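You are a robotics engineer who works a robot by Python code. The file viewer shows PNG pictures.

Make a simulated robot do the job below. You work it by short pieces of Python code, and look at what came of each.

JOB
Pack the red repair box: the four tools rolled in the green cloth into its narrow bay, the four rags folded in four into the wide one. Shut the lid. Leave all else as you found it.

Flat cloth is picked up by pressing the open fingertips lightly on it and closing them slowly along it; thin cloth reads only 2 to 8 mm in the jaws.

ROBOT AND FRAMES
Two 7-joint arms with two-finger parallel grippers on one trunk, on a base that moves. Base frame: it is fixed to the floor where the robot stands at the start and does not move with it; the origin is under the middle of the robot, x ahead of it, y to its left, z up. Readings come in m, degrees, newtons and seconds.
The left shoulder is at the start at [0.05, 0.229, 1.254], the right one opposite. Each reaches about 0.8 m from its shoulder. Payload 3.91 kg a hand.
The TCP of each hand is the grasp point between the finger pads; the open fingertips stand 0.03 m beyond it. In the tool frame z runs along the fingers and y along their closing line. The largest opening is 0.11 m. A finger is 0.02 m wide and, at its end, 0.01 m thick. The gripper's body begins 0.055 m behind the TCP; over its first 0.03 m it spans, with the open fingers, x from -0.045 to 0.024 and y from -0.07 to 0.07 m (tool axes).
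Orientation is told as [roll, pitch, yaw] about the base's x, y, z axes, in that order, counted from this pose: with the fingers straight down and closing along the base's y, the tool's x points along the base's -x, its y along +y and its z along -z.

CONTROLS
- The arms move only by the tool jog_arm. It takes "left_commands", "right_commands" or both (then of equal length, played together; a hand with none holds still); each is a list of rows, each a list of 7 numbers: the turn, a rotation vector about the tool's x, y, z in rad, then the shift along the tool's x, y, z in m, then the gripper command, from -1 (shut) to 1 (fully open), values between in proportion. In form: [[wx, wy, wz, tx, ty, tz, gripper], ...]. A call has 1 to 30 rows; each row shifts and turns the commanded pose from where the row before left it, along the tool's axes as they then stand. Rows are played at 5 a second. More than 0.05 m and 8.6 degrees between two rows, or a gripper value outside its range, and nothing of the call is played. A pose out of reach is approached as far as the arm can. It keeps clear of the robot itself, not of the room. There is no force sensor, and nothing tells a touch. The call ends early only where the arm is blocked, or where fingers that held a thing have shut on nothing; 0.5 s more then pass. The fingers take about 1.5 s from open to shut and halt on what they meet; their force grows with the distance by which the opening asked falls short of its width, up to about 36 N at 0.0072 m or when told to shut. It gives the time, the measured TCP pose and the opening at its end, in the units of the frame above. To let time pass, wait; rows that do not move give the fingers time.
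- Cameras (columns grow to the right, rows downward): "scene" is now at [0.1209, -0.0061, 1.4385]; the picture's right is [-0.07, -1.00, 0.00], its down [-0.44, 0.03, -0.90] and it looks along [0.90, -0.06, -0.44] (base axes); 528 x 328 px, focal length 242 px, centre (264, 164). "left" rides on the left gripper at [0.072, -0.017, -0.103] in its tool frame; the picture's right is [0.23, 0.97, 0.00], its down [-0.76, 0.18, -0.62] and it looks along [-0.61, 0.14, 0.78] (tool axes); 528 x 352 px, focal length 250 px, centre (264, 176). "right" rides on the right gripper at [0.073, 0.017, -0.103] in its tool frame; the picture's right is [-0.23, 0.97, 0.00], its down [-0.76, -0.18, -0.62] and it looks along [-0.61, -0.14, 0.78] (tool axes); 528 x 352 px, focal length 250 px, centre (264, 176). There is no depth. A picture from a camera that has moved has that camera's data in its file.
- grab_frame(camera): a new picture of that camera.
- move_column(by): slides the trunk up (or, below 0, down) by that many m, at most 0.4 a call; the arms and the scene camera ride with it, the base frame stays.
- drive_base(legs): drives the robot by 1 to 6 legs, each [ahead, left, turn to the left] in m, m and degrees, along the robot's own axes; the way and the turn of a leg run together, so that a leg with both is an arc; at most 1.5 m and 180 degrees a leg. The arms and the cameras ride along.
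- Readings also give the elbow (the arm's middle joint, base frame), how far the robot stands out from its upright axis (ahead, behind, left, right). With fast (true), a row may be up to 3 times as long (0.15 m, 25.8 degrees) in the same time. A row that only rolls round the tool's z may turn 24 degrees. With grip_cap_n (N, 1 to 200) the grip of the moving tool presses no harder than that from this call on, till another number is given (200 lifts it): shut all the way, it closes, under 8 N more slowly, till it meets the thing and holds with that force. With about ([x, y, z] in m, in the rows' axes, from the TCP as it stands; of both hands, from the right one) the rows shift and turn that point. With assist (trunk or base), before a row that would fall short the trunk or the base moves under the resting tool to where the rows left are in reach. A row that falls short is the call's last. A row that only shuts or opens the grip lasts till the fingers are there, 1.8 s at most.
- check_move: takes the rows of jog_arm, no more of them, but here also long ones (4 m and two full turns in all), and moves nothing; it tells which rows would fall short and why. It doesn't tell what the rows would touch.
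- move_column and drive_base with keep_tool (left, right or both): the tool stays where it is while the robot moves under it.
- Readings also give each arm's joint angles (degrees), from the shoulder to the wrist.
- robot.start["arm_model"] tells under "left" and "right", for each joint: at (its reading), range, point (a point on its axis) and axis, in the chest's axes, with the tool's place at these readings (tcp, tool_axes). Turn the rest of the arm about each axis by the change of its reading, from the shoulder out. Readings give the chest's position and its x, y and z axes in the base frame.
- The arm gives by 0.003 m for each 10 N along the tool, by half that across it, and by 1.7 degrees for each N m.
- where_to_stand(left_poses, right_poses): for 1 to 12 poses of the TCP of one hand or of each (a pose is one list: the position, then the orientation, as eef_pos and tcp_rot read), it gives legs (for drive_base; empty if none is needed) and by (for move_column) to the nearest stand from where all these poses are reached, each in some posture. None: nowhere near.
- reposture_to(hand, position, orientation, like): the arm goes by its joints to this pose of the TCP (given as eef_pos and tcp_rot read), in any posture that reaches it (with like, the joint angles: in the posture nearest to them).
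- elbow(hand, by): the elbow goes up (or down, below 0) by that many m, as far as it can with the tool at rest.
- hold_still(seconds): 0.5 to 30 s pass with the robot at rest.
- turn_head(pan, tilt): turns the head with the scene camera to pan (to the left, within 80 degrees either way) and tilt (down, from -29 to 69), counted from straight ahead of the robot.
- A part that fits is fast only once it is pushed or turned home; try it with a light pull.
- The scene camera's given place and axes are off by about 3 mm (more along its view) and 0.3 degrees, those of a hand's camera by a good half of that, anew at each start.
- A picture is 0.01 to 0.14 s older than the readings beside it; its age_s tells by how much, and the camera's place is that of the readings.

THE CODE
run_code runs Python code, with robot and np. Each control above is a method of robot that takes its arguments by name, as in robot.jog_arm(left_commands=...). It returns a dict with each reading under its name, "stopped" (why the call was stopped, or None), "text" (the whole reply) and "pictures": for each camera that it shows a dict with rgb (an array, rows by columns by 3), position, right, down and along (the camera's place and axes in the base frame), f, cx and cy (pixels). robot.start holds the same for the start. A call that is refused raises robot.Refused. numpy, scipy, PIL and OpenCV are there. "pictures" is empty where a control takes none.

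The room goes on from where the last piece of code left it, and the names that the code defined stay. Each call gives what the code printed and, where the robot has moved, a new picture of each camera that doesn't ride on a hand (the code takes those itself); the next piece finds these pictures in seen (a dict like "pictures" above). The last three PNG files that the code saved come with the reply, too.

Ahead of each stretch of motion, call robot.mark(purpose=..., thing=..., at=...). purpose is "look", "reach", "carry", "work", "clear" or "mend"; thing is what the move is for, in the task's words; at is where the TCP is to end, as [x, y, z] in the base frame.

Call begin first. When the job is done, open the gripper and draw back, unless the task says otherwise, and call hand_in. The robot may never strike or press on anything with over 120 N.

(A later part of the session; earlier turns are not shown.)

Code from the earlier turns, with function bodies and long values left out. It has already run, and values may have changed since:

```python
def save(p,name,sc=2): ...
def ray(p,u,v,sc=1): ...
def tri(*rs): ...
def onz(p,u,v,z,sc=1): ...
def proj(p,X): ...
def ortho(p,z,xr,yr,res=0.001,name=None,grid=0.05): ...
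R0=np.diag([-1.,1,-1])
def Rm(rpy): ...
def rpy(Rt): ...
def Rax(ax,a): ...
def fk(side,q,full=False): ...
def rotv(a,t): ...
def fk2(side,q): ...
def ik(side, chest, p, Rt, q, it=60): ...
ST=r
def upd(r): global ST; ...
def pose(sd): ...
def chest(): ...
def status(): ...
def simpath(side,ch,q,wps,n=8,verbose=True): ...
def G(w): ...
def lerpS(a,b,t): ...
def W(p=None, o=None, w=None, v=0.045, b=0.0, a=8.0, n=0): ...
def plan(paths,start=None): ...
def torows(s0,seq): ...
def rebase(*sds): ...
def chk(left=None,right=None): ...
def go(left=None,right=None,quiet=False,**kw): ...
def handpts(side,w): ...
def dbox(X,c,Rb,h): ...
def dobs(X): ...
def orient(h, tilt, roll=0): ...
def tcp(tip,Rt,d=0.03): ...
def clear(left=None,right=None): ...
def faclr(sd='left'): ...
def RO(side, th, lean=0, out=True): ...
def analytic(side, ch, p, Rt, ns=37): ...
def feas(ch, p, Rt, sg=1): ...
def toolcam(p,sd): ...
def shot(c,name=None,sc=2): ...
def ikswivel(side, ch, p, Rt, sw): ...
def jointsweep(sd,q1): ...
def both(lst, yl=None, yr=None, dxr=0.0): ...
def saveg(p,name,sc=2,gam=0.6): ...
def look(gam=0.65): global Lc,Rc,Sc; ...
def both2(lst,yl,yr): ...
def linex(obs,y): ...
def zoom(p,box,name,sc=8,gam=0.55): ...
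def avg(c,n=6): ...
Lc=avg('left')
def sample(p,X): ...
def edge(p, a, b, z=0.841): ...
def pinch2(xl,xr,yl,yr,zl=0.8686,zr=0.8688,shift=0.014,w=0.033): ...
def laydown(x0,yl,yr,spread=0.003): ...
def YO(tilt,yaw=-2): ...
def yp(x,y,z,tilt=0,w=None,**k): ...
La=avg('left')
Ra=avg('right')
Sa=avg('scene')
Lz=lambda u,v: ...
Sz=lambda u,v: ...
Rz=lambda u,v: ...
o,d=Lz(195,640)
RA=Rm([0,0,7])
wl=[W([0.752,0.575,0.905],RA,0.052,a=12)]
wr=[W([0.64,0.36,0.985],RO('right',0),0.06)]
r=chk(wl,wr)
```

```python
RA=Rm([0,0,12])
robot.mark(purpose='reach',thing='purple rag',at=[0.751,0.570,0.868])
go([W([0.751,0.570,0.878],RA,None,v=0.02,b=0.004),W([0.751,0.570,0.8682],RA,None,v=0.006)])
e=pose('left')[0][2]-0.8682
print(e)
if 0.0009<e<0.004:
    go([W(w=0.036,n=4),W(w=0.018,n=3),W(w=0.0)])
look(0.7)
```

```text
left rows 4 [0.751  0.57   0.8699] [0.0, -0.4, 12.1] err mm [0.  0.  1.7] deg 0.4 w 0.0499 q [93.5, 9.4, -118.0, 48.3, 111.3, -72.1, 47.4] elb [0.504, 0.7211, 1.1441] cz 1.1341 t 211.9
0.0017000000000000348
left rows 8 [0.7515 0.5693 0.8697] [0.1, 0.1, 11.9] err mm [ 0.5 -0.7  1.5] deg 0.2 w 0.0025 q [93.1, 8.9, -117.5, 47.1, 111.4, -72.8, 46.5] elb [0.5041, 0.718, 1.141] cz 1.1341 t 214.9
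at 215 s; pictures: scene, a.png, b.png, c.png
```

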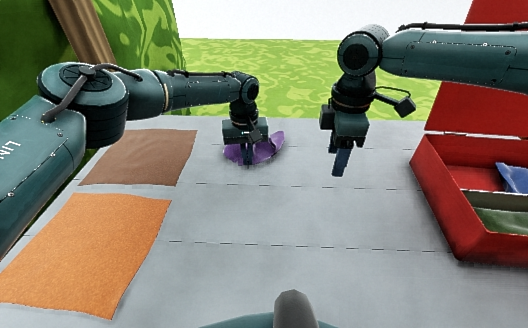

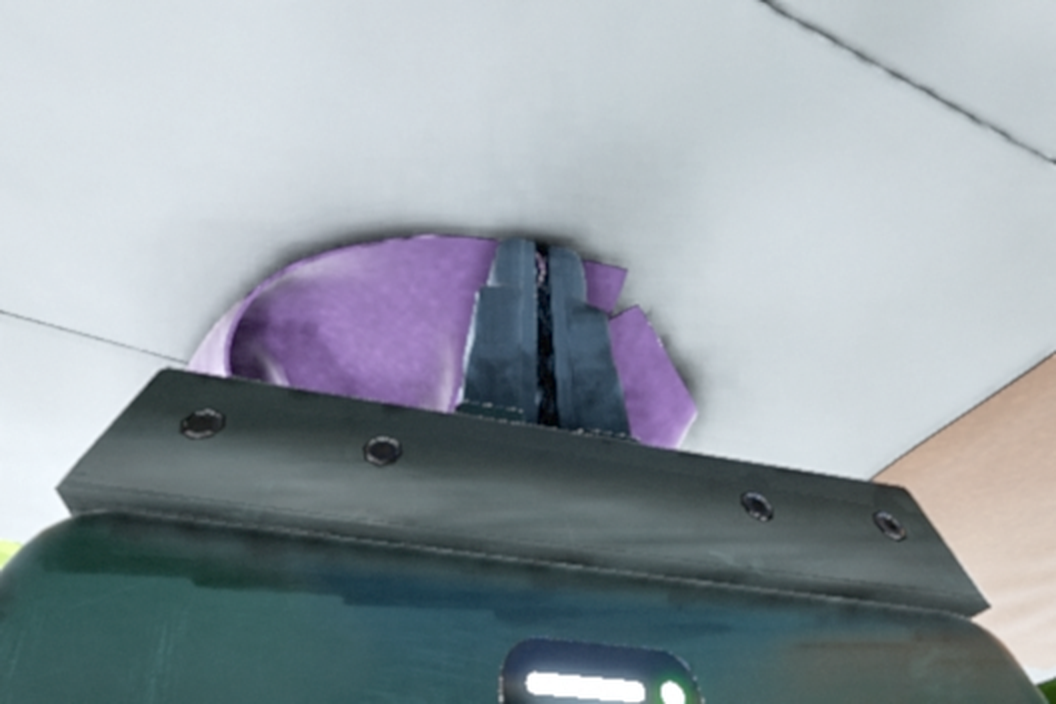

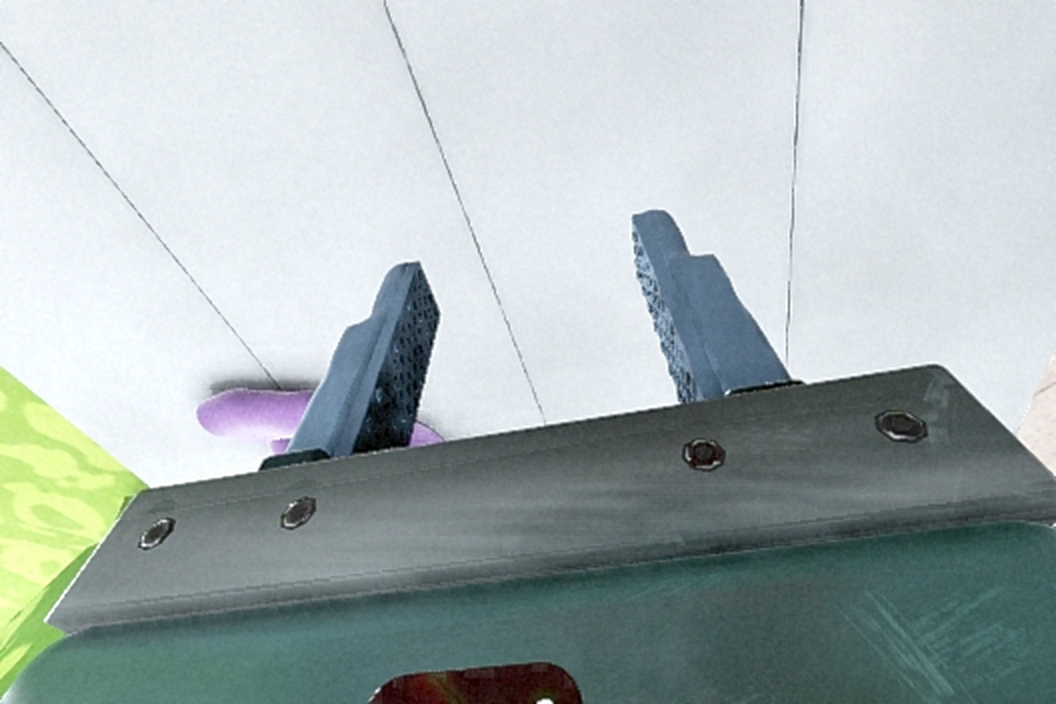

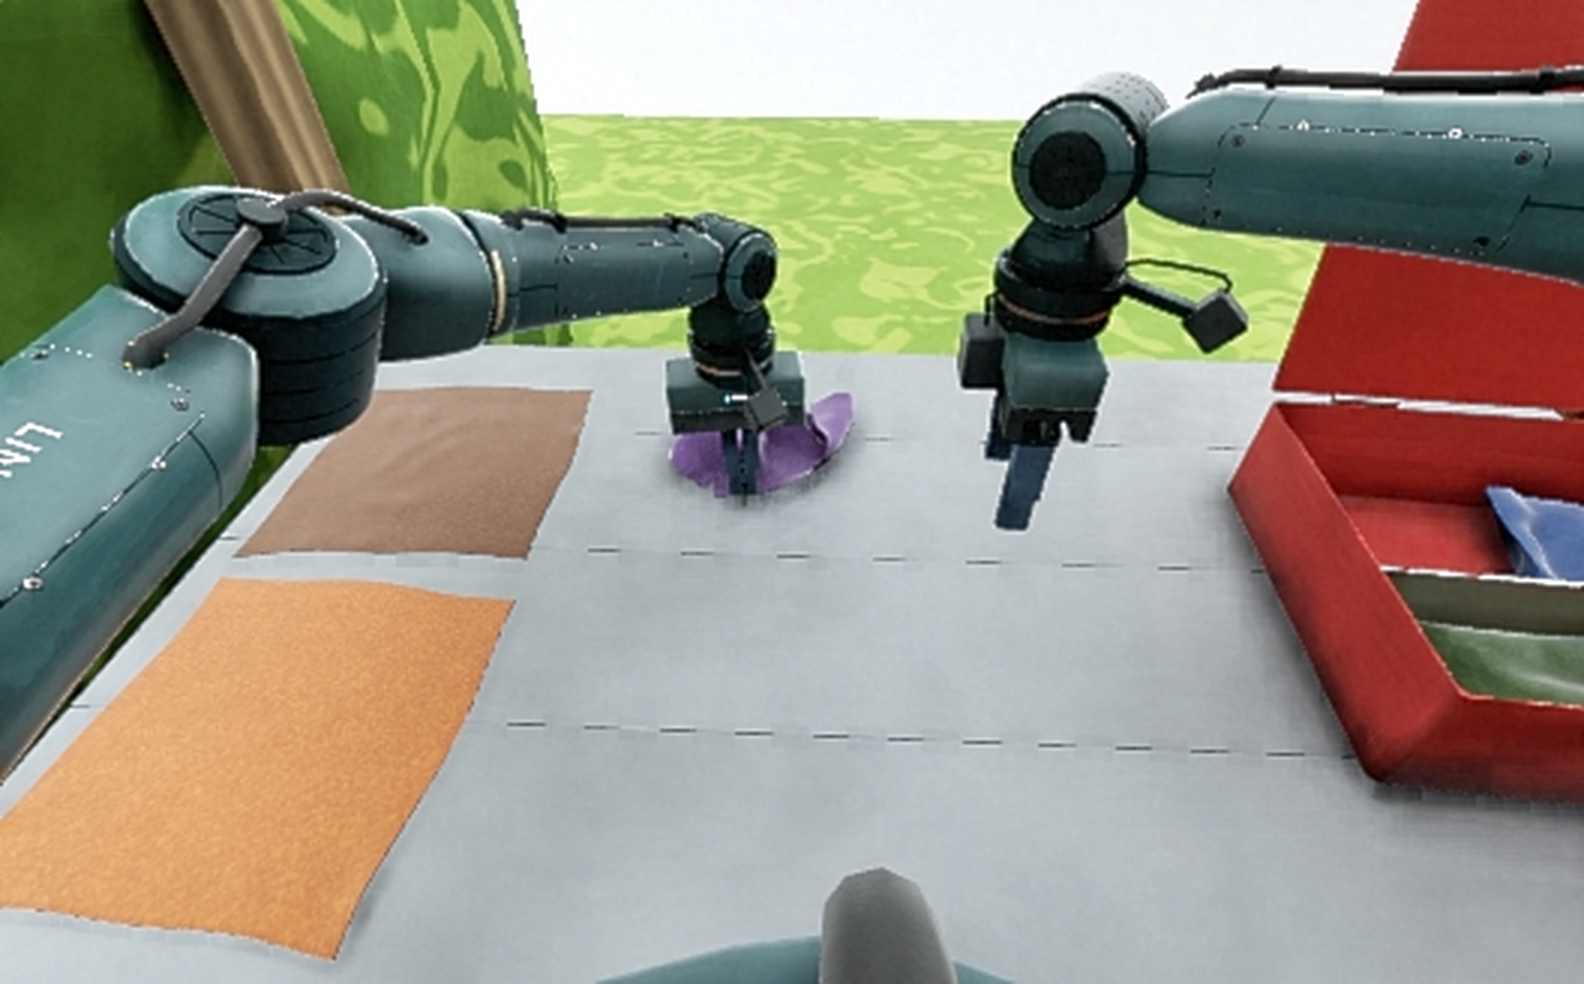

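```python
wl=[W([0.73,0.57,0.93],Rm([0,0,8]),None,v=0.03,b=0.03),W([0.63,0.57,1.10],Rm([0,0,-10]),None,v=0.035)]
r=chk(wl)
if 'every row' in r['text']:
    robot.mark(purpose='work',thing='purple rag',at=[0.63,0.57,1.10])
    go(wl)
look(0.7)
```

```text
rows 8 | every row is in reach
left rows 8 [0.6299 0.5696 1.1002] [0.1, 0.2, -10.1] err mm [-0.1 -0.4  0.2] deg 0.2 w 0.0025 q [123.2, 25.1, -110.0, 84.5, 120.1, -89.1, 44.2] elb [0.4409, 0.8019, 1.286] cz 1.1335 t 217.0
at 217 s; pictures: scene, a.png, b.png, c.png
```

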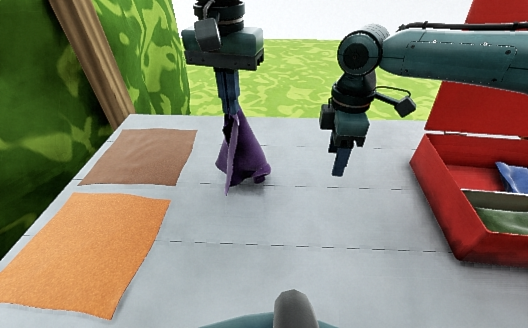

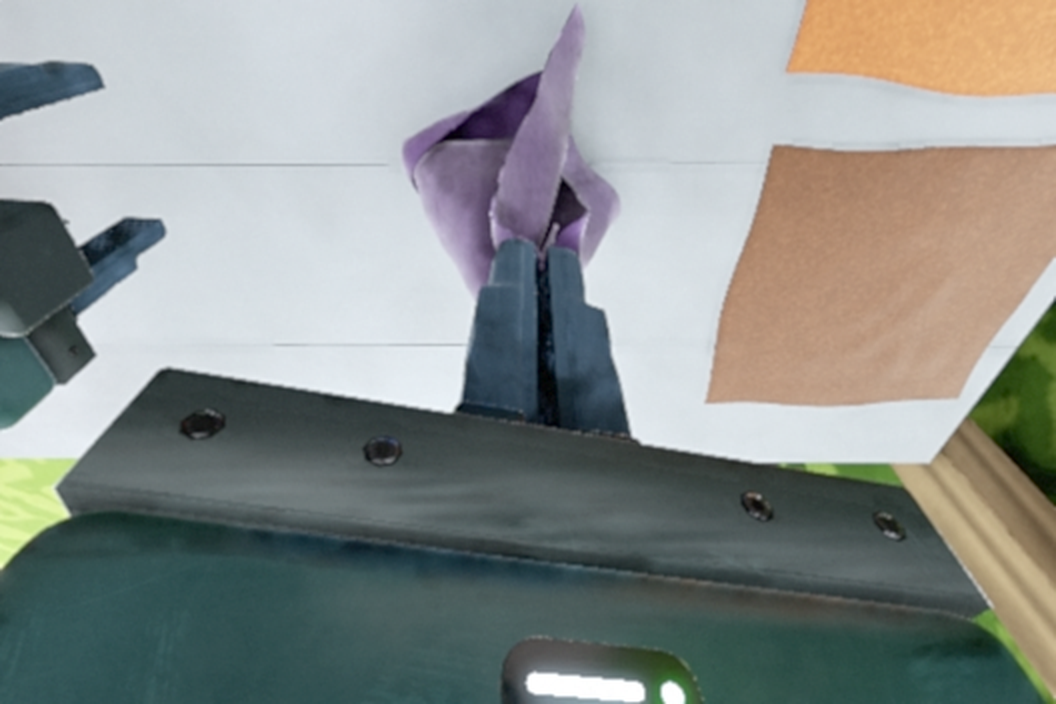

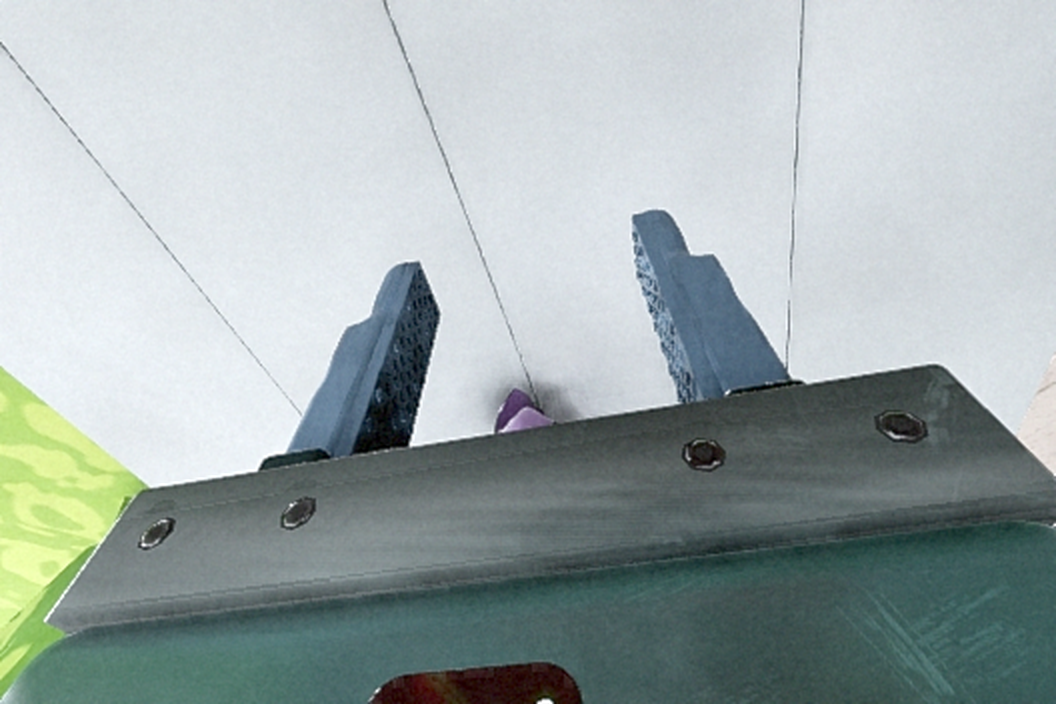

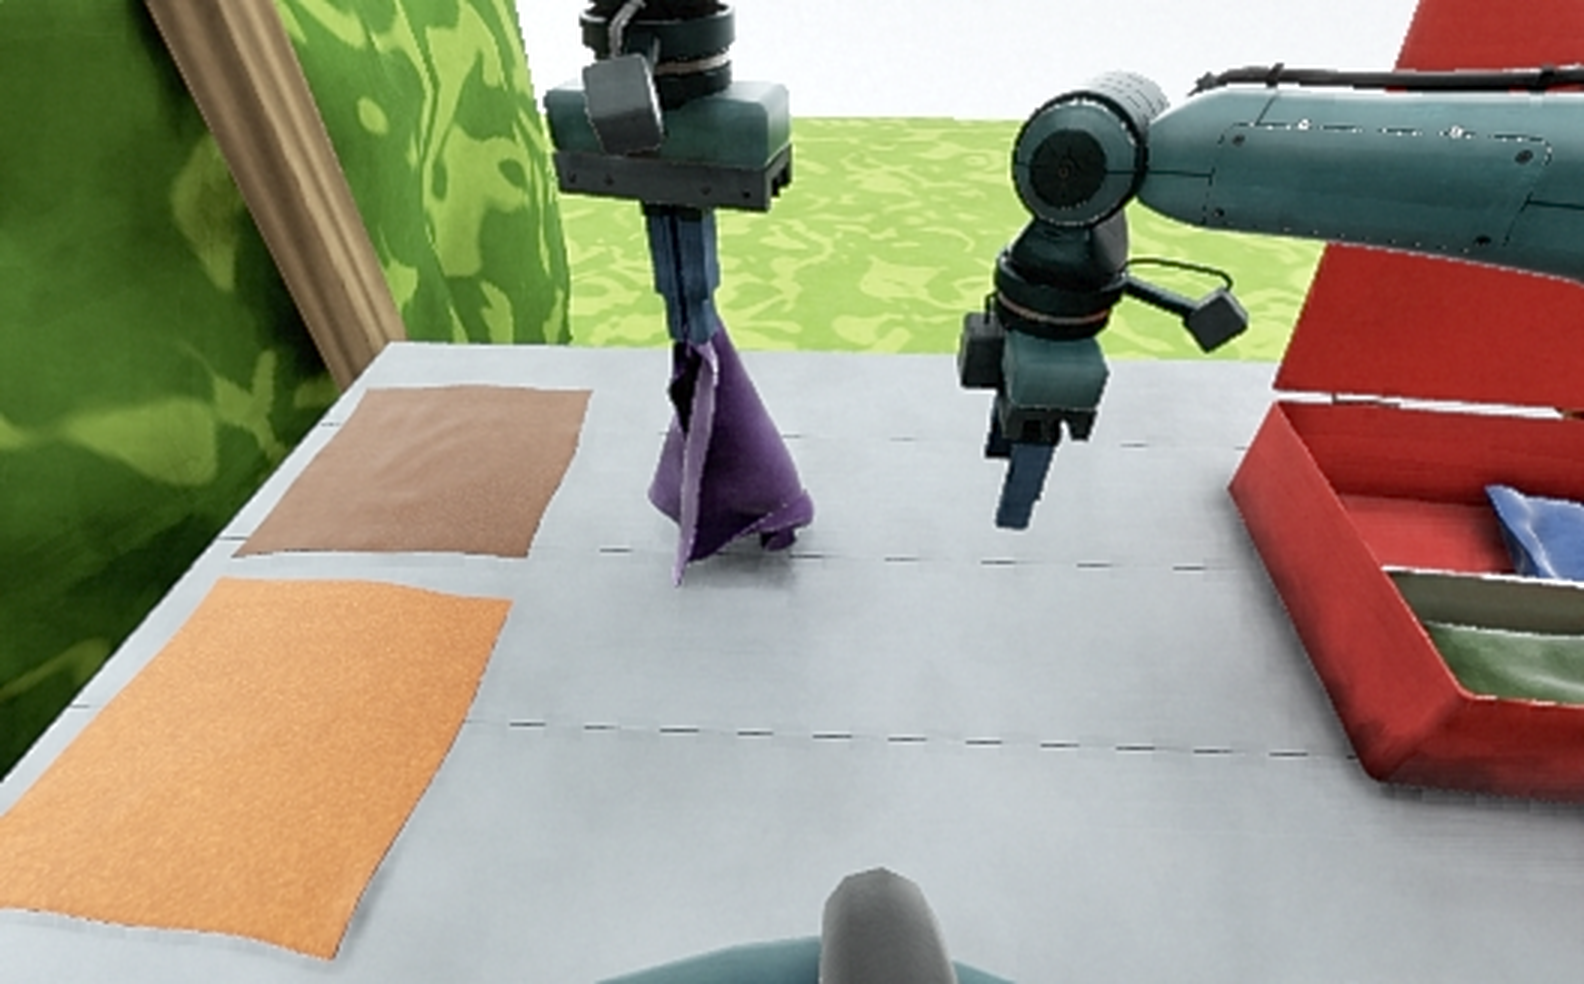

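```python
La=avg('left');Sa=avg('scene')
zoom(Sa,(200,100,290,205),'a.png',10,0.55)
zoom(La,(190,0,320,150),'b.png',7,0.7)
print('G',tri(ray(La,577,4,2),ray(Sa,678,588,3)))
print('lobe r',tri(ray(La,404,155,2),ray(Sa,813,520,3)))
print('lobe l',tri(ray(La,620,205,2),ray(Sa,650,495,3)))
print(La['position'],Sa['position'])
print([ (j['range']) for j in robot.start['arm_model']['right']['joints']] if 'joints' in robot.start['arm_model']['right'] else robot.start['arm_model']['right'])
```

```text
G (array([0.5709, 0.5835, 0.9096]), [0.0057, 0.0057])
lobe r (array([0.6485, 0.4942, 0.9059]), [0.0042, 0.0042])
lobe l (array([0.6718, 0.6259, 0.9013]), [0.0029, 0.0029])
[0.55192268 0.56368997 1.20187587] [0.2554 0.4692 1.2931]
{'at': [116.17, 38.05, -59.96, 119.31, -45.17, 115.27, -81.91], 'range': [[-66.0, 170.0], [-23.0, 147.0], [-147.0, 147.0], [2.0, 144.0], [-164.0, 164.0], [-115.0, 115.0], [-172.0, 172.0]], 'point': [[0.05, -0.1646, 0.0], [0.05, -0.229, 0.0], [0.1157, -0.2863, 0.0323], [0.2742, -0.4064, 0.1214], [0.2775, -0.3245, 0.1751], [0.2528, -0.1417, 0.2622], [0.2529, -0.1416, 0.2072]], 'axis': [[0.0, -1.0, 0.0], [0.4411, 0.0, -0.8975], [0.7067, -0.6163, 0.3474], [-0.6587, -0.3942, 0.6409], [-0.1209, 0.8962, 0.4269], [-0.9911, -0.1334, -0.0006], [0.0005, 0.0002, -1.0]], 'slides': [False, False, False, False, False, False, False], 'tcp': [0.2529, -0.1416, 0.0722], 'tool_axes': [[-1.0, 0.0074, -0.0005], [0.0074, 1.0, 0.0002], [0.0005, 0.0002, -1.0]]}
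at 219 s; pictures: a.png, b.png
```

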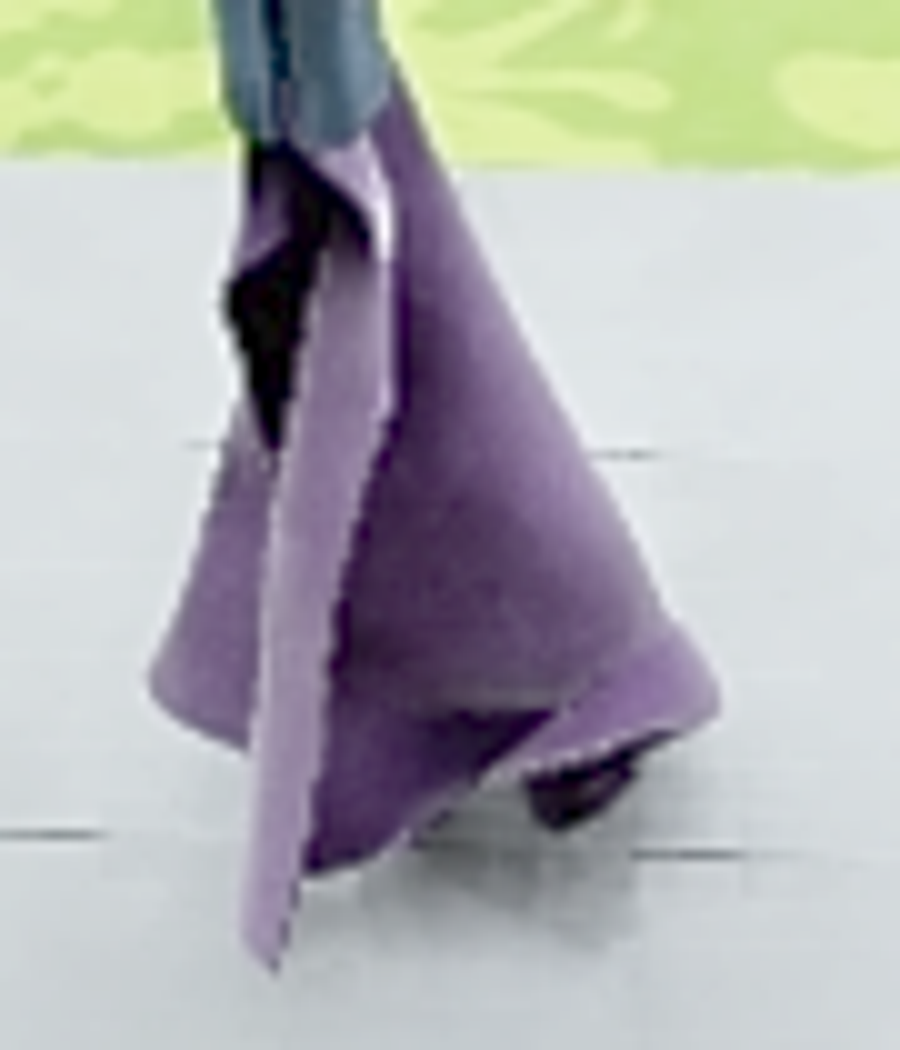

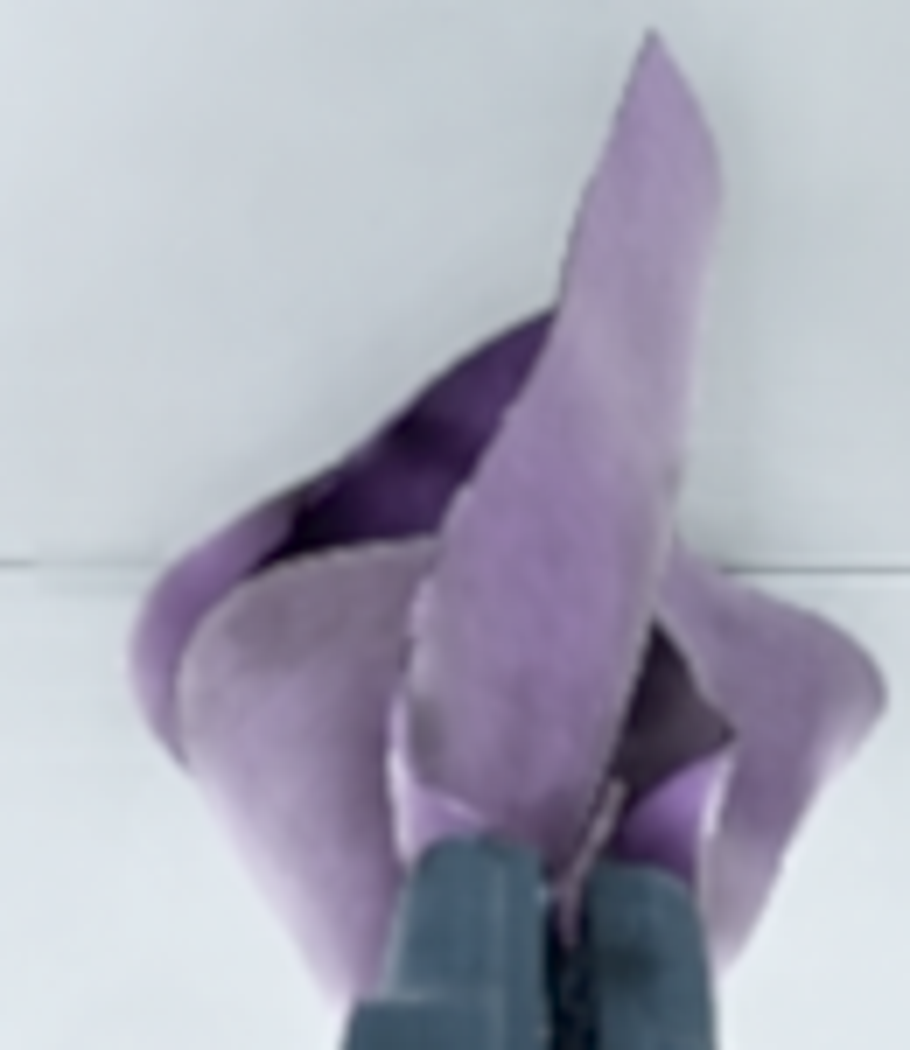

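```python
def FO(h,tilt,roll=0): return Rax('z',h)@Rax('y',-tilt)@R0@Rax('z',roll)   # fingers toward heading h, camera under/near side
print(FO(35,70)[:,2],FO(35,70)[:,0],FO(10,50,-90)[:,0],FO(10,50,90)[:,0])
wl=[W([0.655,0.555,1.185],Rm([0,0,28]),None,v=0.03)]
Gp=np.array([0.655,0.555,1.185])+Rax('z',38)@(np.array([0.571,0.585,0.91])-np.array([0.63,0.5696,1.10]));print(Gp)
Rg=FO(35,70)
wr=[W(tcp(Gp-0.05*Rg[:,2],Rg),Rg,0.045)]
r=chk(wl,wr)
wr2=wr+[W(tcp(Gp+0.025*Rg[:,2],Rg),Rg,0.045)]
Rf=FO(15,50,-90) if FO(15,50,-90)[1,0]<0 else FO(15,50,90)
wr2+=[W(tcp([0.70,0.38,1.12],Rf),Rf),W(tcp([0.53,0.38,0.852],Rf),Rf)]
wl2=wl+wl+[W([0.70,0.57,1.15],Rm([0,0,0])),W([0.53,0.57,0.872],Rm([0,0,0]))]
r=chk(wl2,wr2)
ch=chest();print(ch)
simpath('right',ch,np.array(ST['right_joint angles']),[(w['p'],w['o']) for w in wr2])
```

```text
[ 0.76975113  0.53898554 -0.34202014] [-0.2801665  -0.19617469 -0.93969262] [ 1.73648178e-01 -9.84807753e-01 -1.70096036e-16] [-1.73648178e-01  9.84807753e-01 -1.70096036e-16]
[0.59902618 0.53081134 0.995     ]
rows 11 | every row is in reach
rows 33 | every row is in reach
[0.1431, 0.4614, 1.1335, -0.6]
[0.537 0.488 1.022] [  0. -70.  35.] err 0.0002 [ 84.  29. -96. 138.  10. -74.  86.] elb [0.47 0.09 1.1 ]
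[0.595 0.528 0.997] [  0. -70.  35.] err 0.0001 [ 82.  23. -97. 122.   8. -65.  85.] elb [0.48 0.13 1.09]
[0.678 0.374 1.139] [-50.  -0. 105.] err 0.0000 [ 134.   32. -118.  110.   76.  -51.  -19.] elb [0.39 0.08 1.31]
[0.508 0.374 0.871] [-50.  -0. 105.] err 0.0000 [  98.   25. -135.  140.   11.  -80.   33.] elb [0.48 0.11 1.16]
at 219 s; pictures: scene
```

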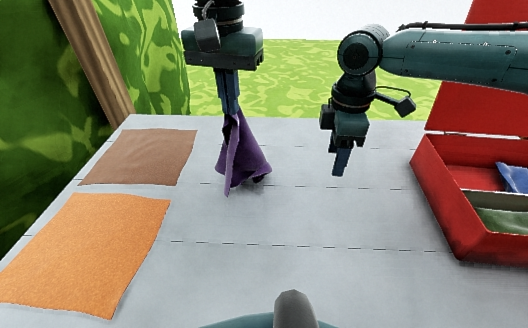

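```python
robot.mark(purpose='reach',thing='purple rag',at=[0.595,0.528,0.997])
go(wl,wr)
La=avg('left',3);Sa=avg('scene',3);Ra=avg('right',3)
saveg(La,'a.png',2,0.7);saveg(Ra,'b.png',2,0.7);saveg(Sa,'c.png',3,0.7)
```

```text
left rows 11 [0.6547 0.5545 1.1842] [0.0, -0.1, 27.8] err mm [-0.3 -0.5 -0.8] deg 0.2 w 0.0025 q [129.1, 15.6, -111.6, 65.0, 127.6, -98.0, 73.1] elb [0.4361, 0.753, 1.3199] cz 1.1343 t 222.0
right rows 11 [0.5379 0.4867 1.0235] [0.3, -69.8, 34.7] err mm [ 0.5 -1.   1.1] deg 0.2 w 0.045 q [82.4, 29.7, -94.4, 138.0, 10.4, -73.9, 84.6] elb [0.4661, 0.0929, 1.096] cz 1.1343 t 222.0
at 222 s; pictures: scene, a.png, b.png, c.png
```

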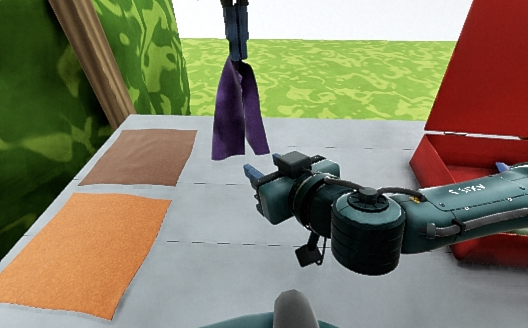

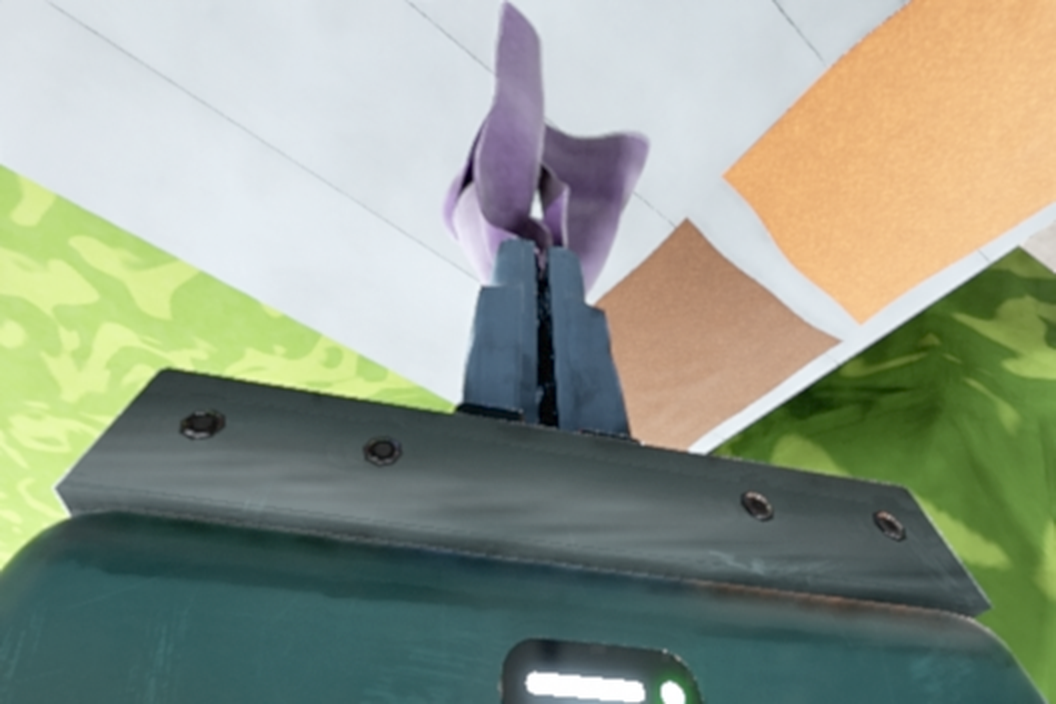

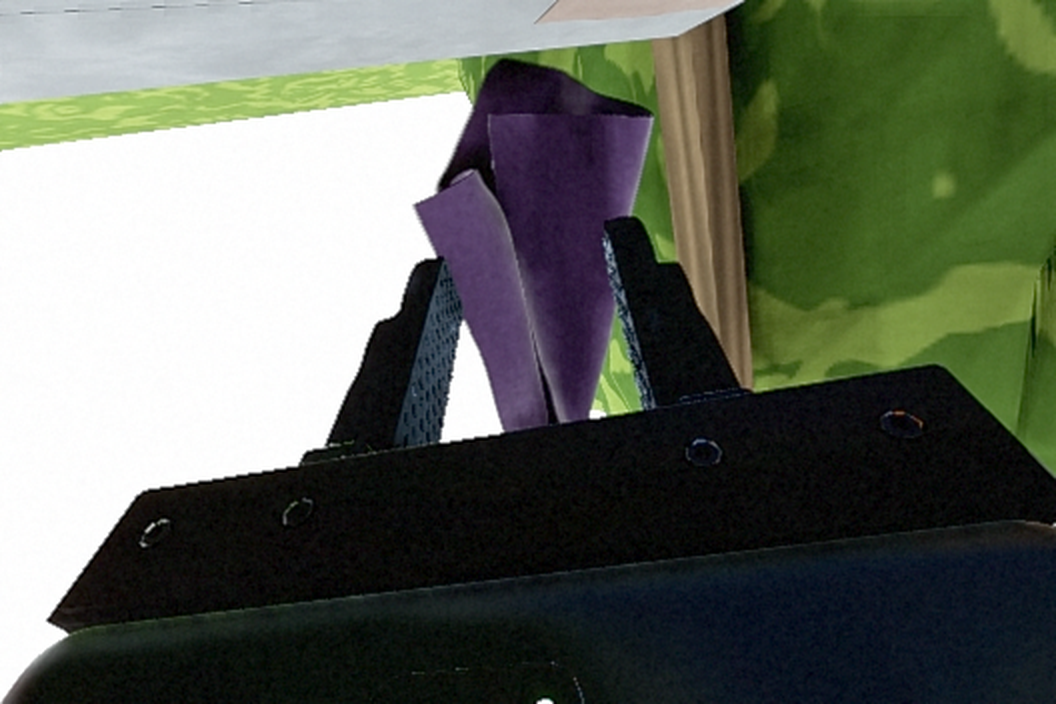

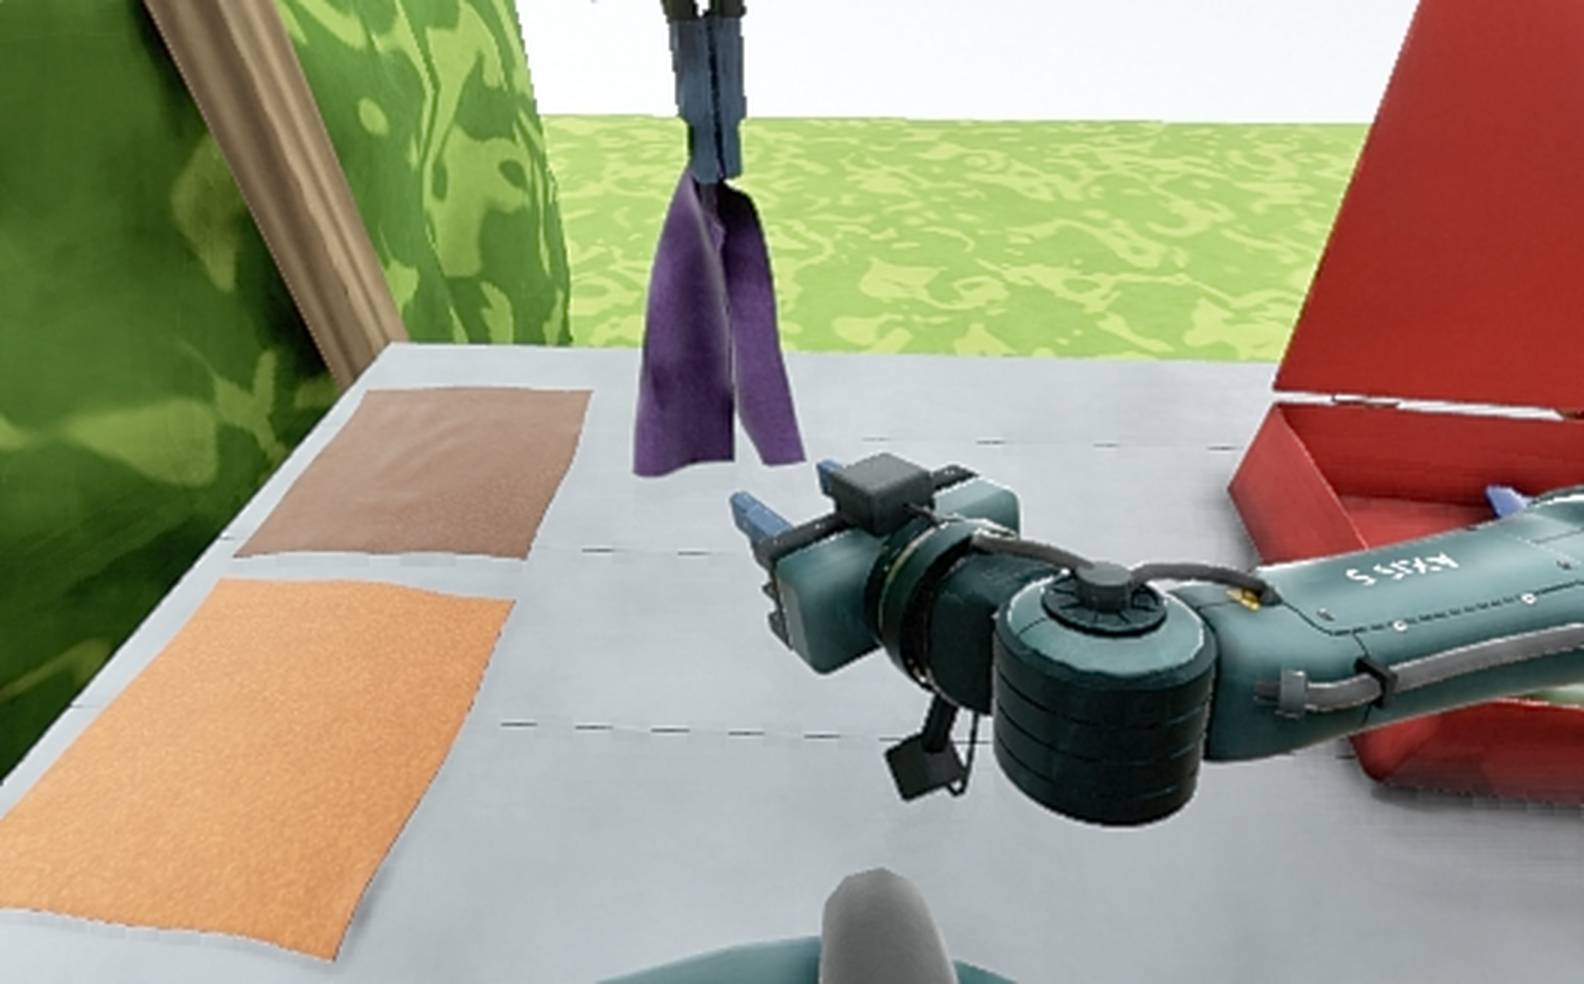

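```python
zoom(Ra,(190,20,340,220),'a.png',5,0.5)
zoom(Sa,(200,50,290,170),'b.png',9,0.5)
zoom(La,(210,0,340,150),'c.png',7,0.6)
print('G RS',tri(ray(Ra,415,205,2),ray(Sa,805,461,3)),'RL',tri(ray(Ra,415,205,2),ray(La,508,0,2)))
print('fold RS',tri(ray(Ra,472,170,2),ray(Sa,763,464,3)),'RL',tri(ray(Ra,472,170,2),ray(La,541,42,2)))
print('B RS',tri(ray(Ra,489,115,2),ray(Sa,735,460,3)),'RL',tri(ray(Ra,489,115,2),ray(La,545,125,2)))
print('lobe RS',tri(ray(Ra,654,117,2),ray(Sa,635,473,3)),'RL',tri(ray(Ra,654,117,2),ray(La,646,138,2)))
```

```text
G RS (array([0.6215, 0.4951, 0.9895]), [0.0002, 0.0002]) RL (array([0.6177, 0.5009, 0.9895]), [0.0068, 0.0068])
fold RS (array([0.6259, 0.5236, 0.981 ]), [0.0002, 0.0002]) RL (array([0.621 , 0.527 , 0.9816]), [0.0054, 0.0054])
B RS (array([0.6537, 0.5496, 0.9583]), [0.0016, 0.0016]) RL (array([0.6547, 0.5594, 0.9575]), [0.0068, 0.0068])
lobe RS (array([0.6129, 0.6099, 0.9757]), [0.0014, 0.0014]) RL (array([0.6145, 0.6128, 0.9748]), [0.0003, 0.0003])
at 222 s; pictures: a.png, b.png, c.png
```

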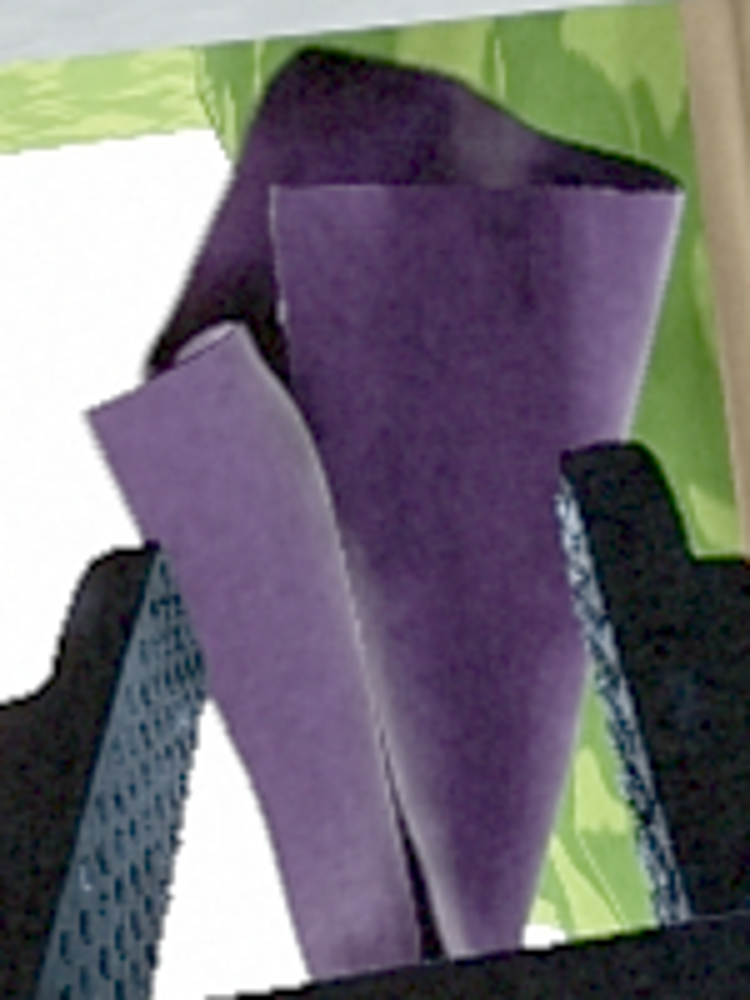

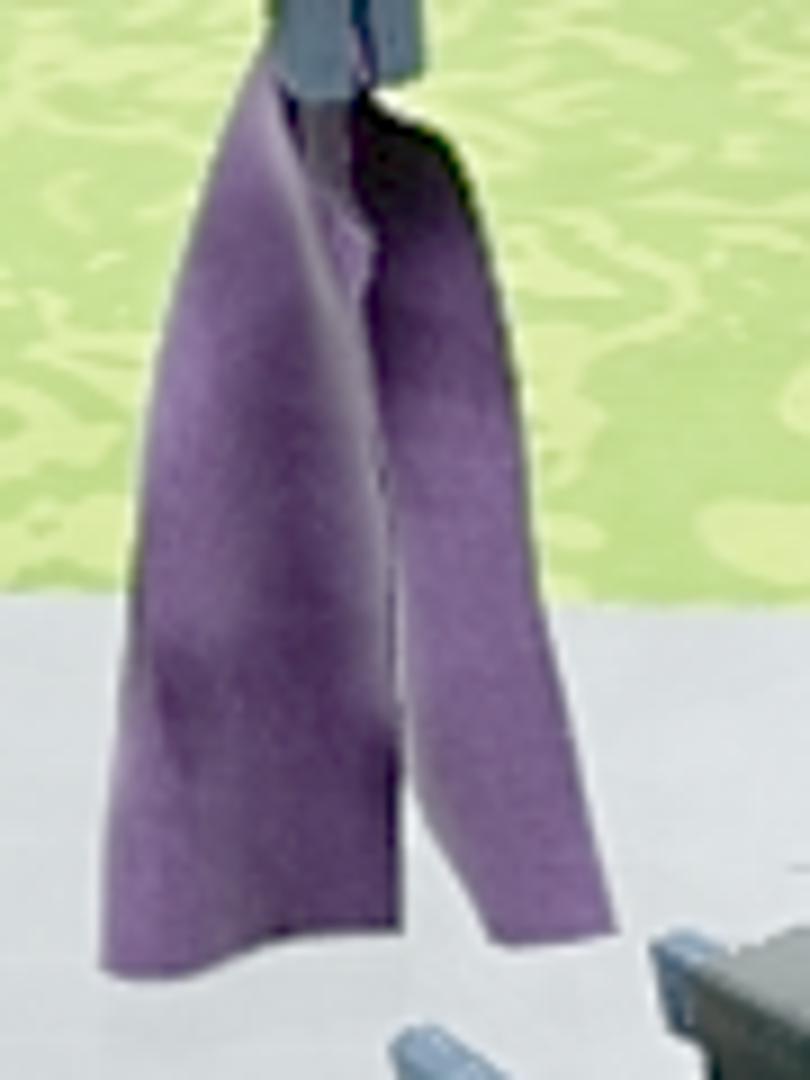

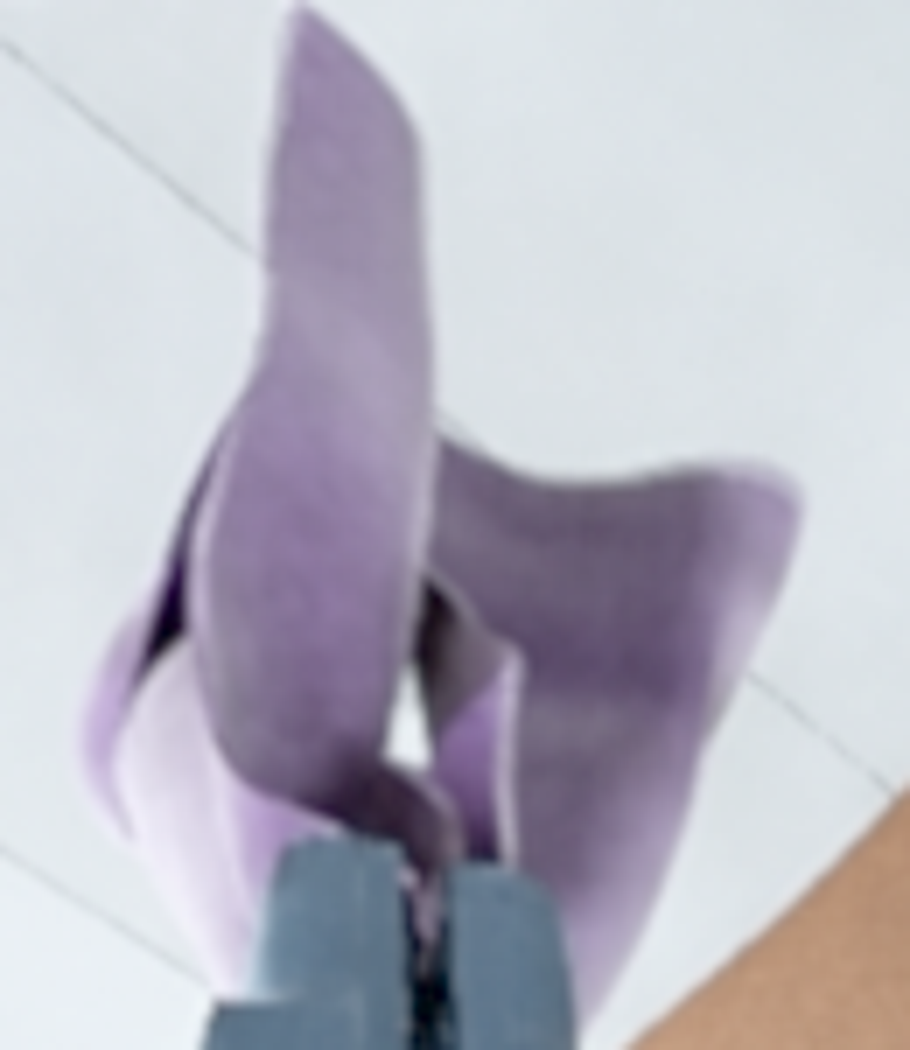

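```python
Rg=FO(68,74);dv=Rg[:,2];rt=-Rg[:,1];up=-Rg[:,0]
Gp=np.array([0.6215,0.4951,0.9895])
c0=Gp+0.012*up-0.003*rt
wr=[W(tcp(c0-0.028*dv,Rg),Rg,0.036,v=0.03,b=0.012),W(tcp(c0+0.019*dv,Rg),Rg,0.036,v=0.015)]
r=chk(None,wr)
if 'every row' in r['text']:
    robot.mark(purpose='reach',thing='purple rag',at=list(wr[-1]['p']))
    go(None,wr)
La=avg('left',3);Sa=avg('scene',3);Ra=avg('right',3)
saveg(La,'a.png',2,0.7);saveg(Ra,'b.png',2,0.55);zoom(Sa,(200,50,330,190),'c.png',7,0.6)
```

```text
rows 7 | every row is in reach
right rows 7 [0.6157 0.4892 1.0044] [-0.2, -73.9, 68.1] err mm [-0.3 -0.3  0.3] deg 0.1 w 0.0369 q [90.8, 39.3, -105.4, 111.9, 19.9, -5.0, 66.2] elb [0.4421, 0.0489, 1.1321] cz 1.1336 t 226.0
at 226 s; pictures: scene, a.png, b.png, c.png
```

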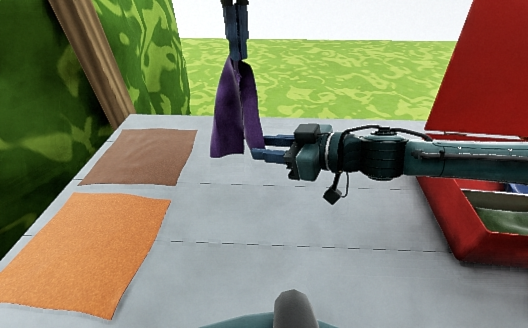

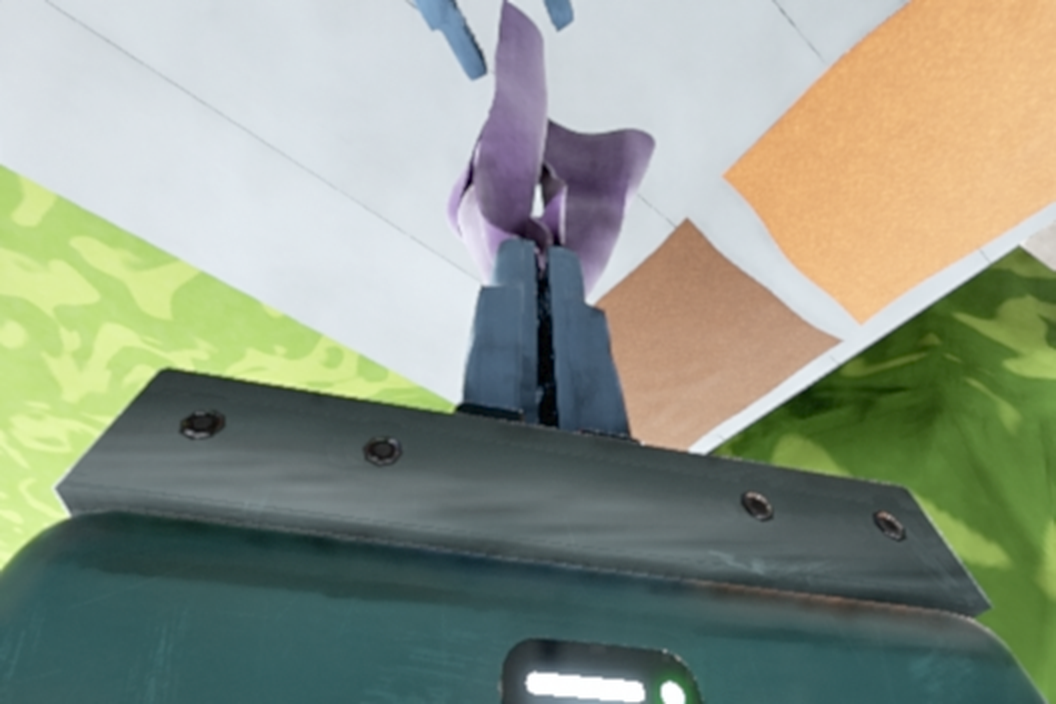

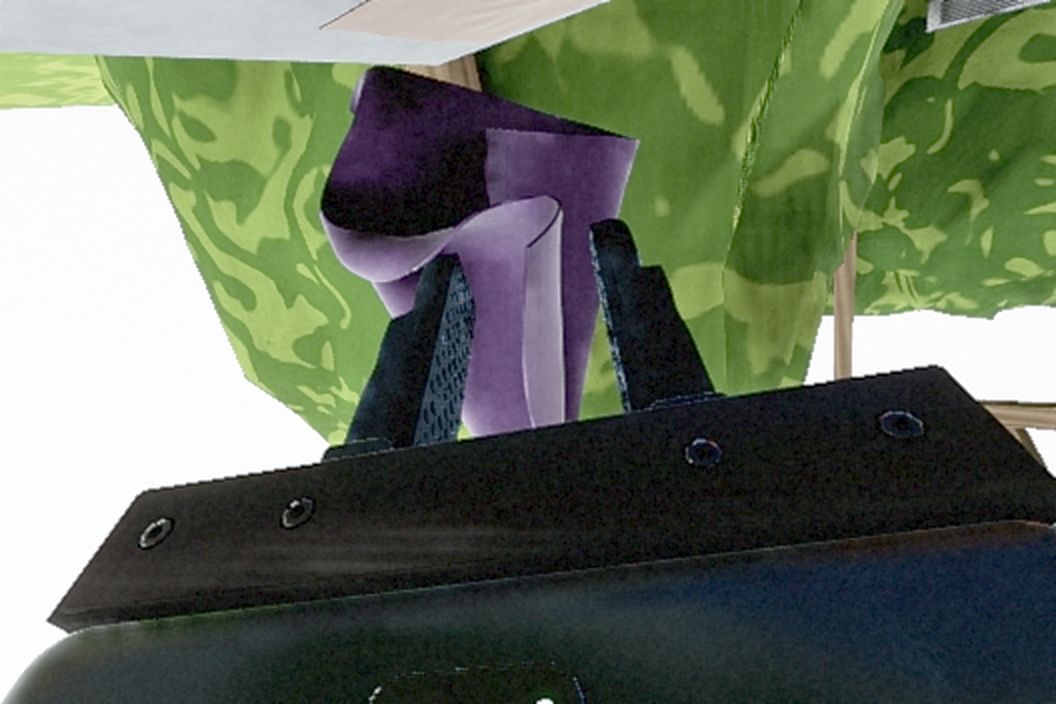

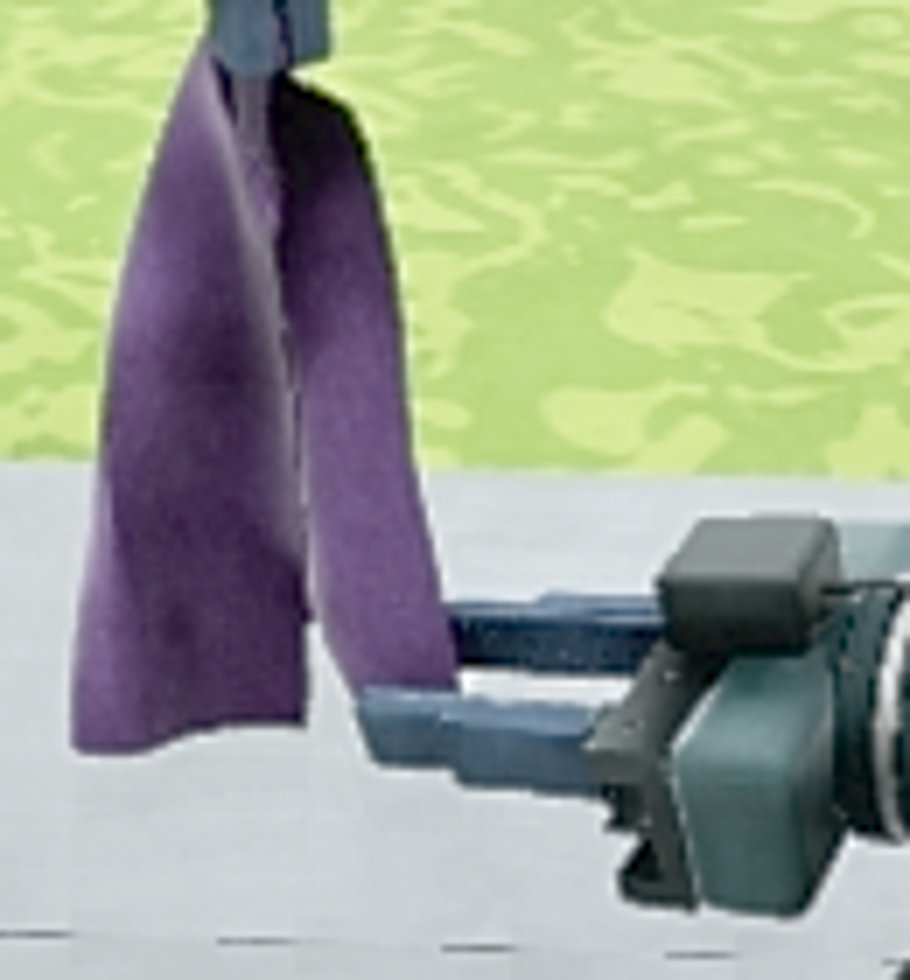

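```python
p,Rt=pose('right')
print(proj(Ra,Gp)*2, proj(Ra,[0.6259,0.5236,0.981])*2)
for pt in (tri(ray(Ra,527,247,2),ray(La,505,1,2)), tri(ray(Ra,560,203,2),ray(La,543,42,2))):
    print(pt,(pt[0]-p)@Rt)
# edge point seen in scene against right cam edge line
e=ray(Sa,200+455/7,50+680/7)
for v in (250,270,290,310,330):
    pt=tri(ray(Ra,526,v,2),e);print(v,pt,((pt[0]-p)@Rt).round(4))
```

```text
[500.74216801 258.83074169] [526.46064029 204.96740386]
(array([0.6179, 0.5057, 0.9892]), [0.0013, 0.0013]) [0.01013079 0.00418184 0.01969795]
(array([0.6185, 0.5322, 0.9829]), [0.0007, 0.0007]) [0.00930312 0.01359857 0.04525064]
250 (array([0.6242, 0.5045, 0.9947]), [0.0062, 0.0062]) [ 0.0045 -0.0021  0.0194]
270 (array([0.6232, 0.5034, 0.9981]), [0.004, 0.004]) [ 0.0016 -0.0016  0.0171]
290 (array([0.622 , 0.5022, 1.0015]), [0.0018, 0.0018]) [-0.0012 -0.0009  0.0147]
310 (array([0.6208, 0.5008, 1.0049]), [0.0004, 0.0004]) [-0.004  -0.0004  0.012 ]
330 (array([0.6195, 0.4993, 1.0082]), [0.0026, 0.0026]) [-0.0066  0.0003  0.0093]
at 226 s; pictures: none, as the robot has not moved
```

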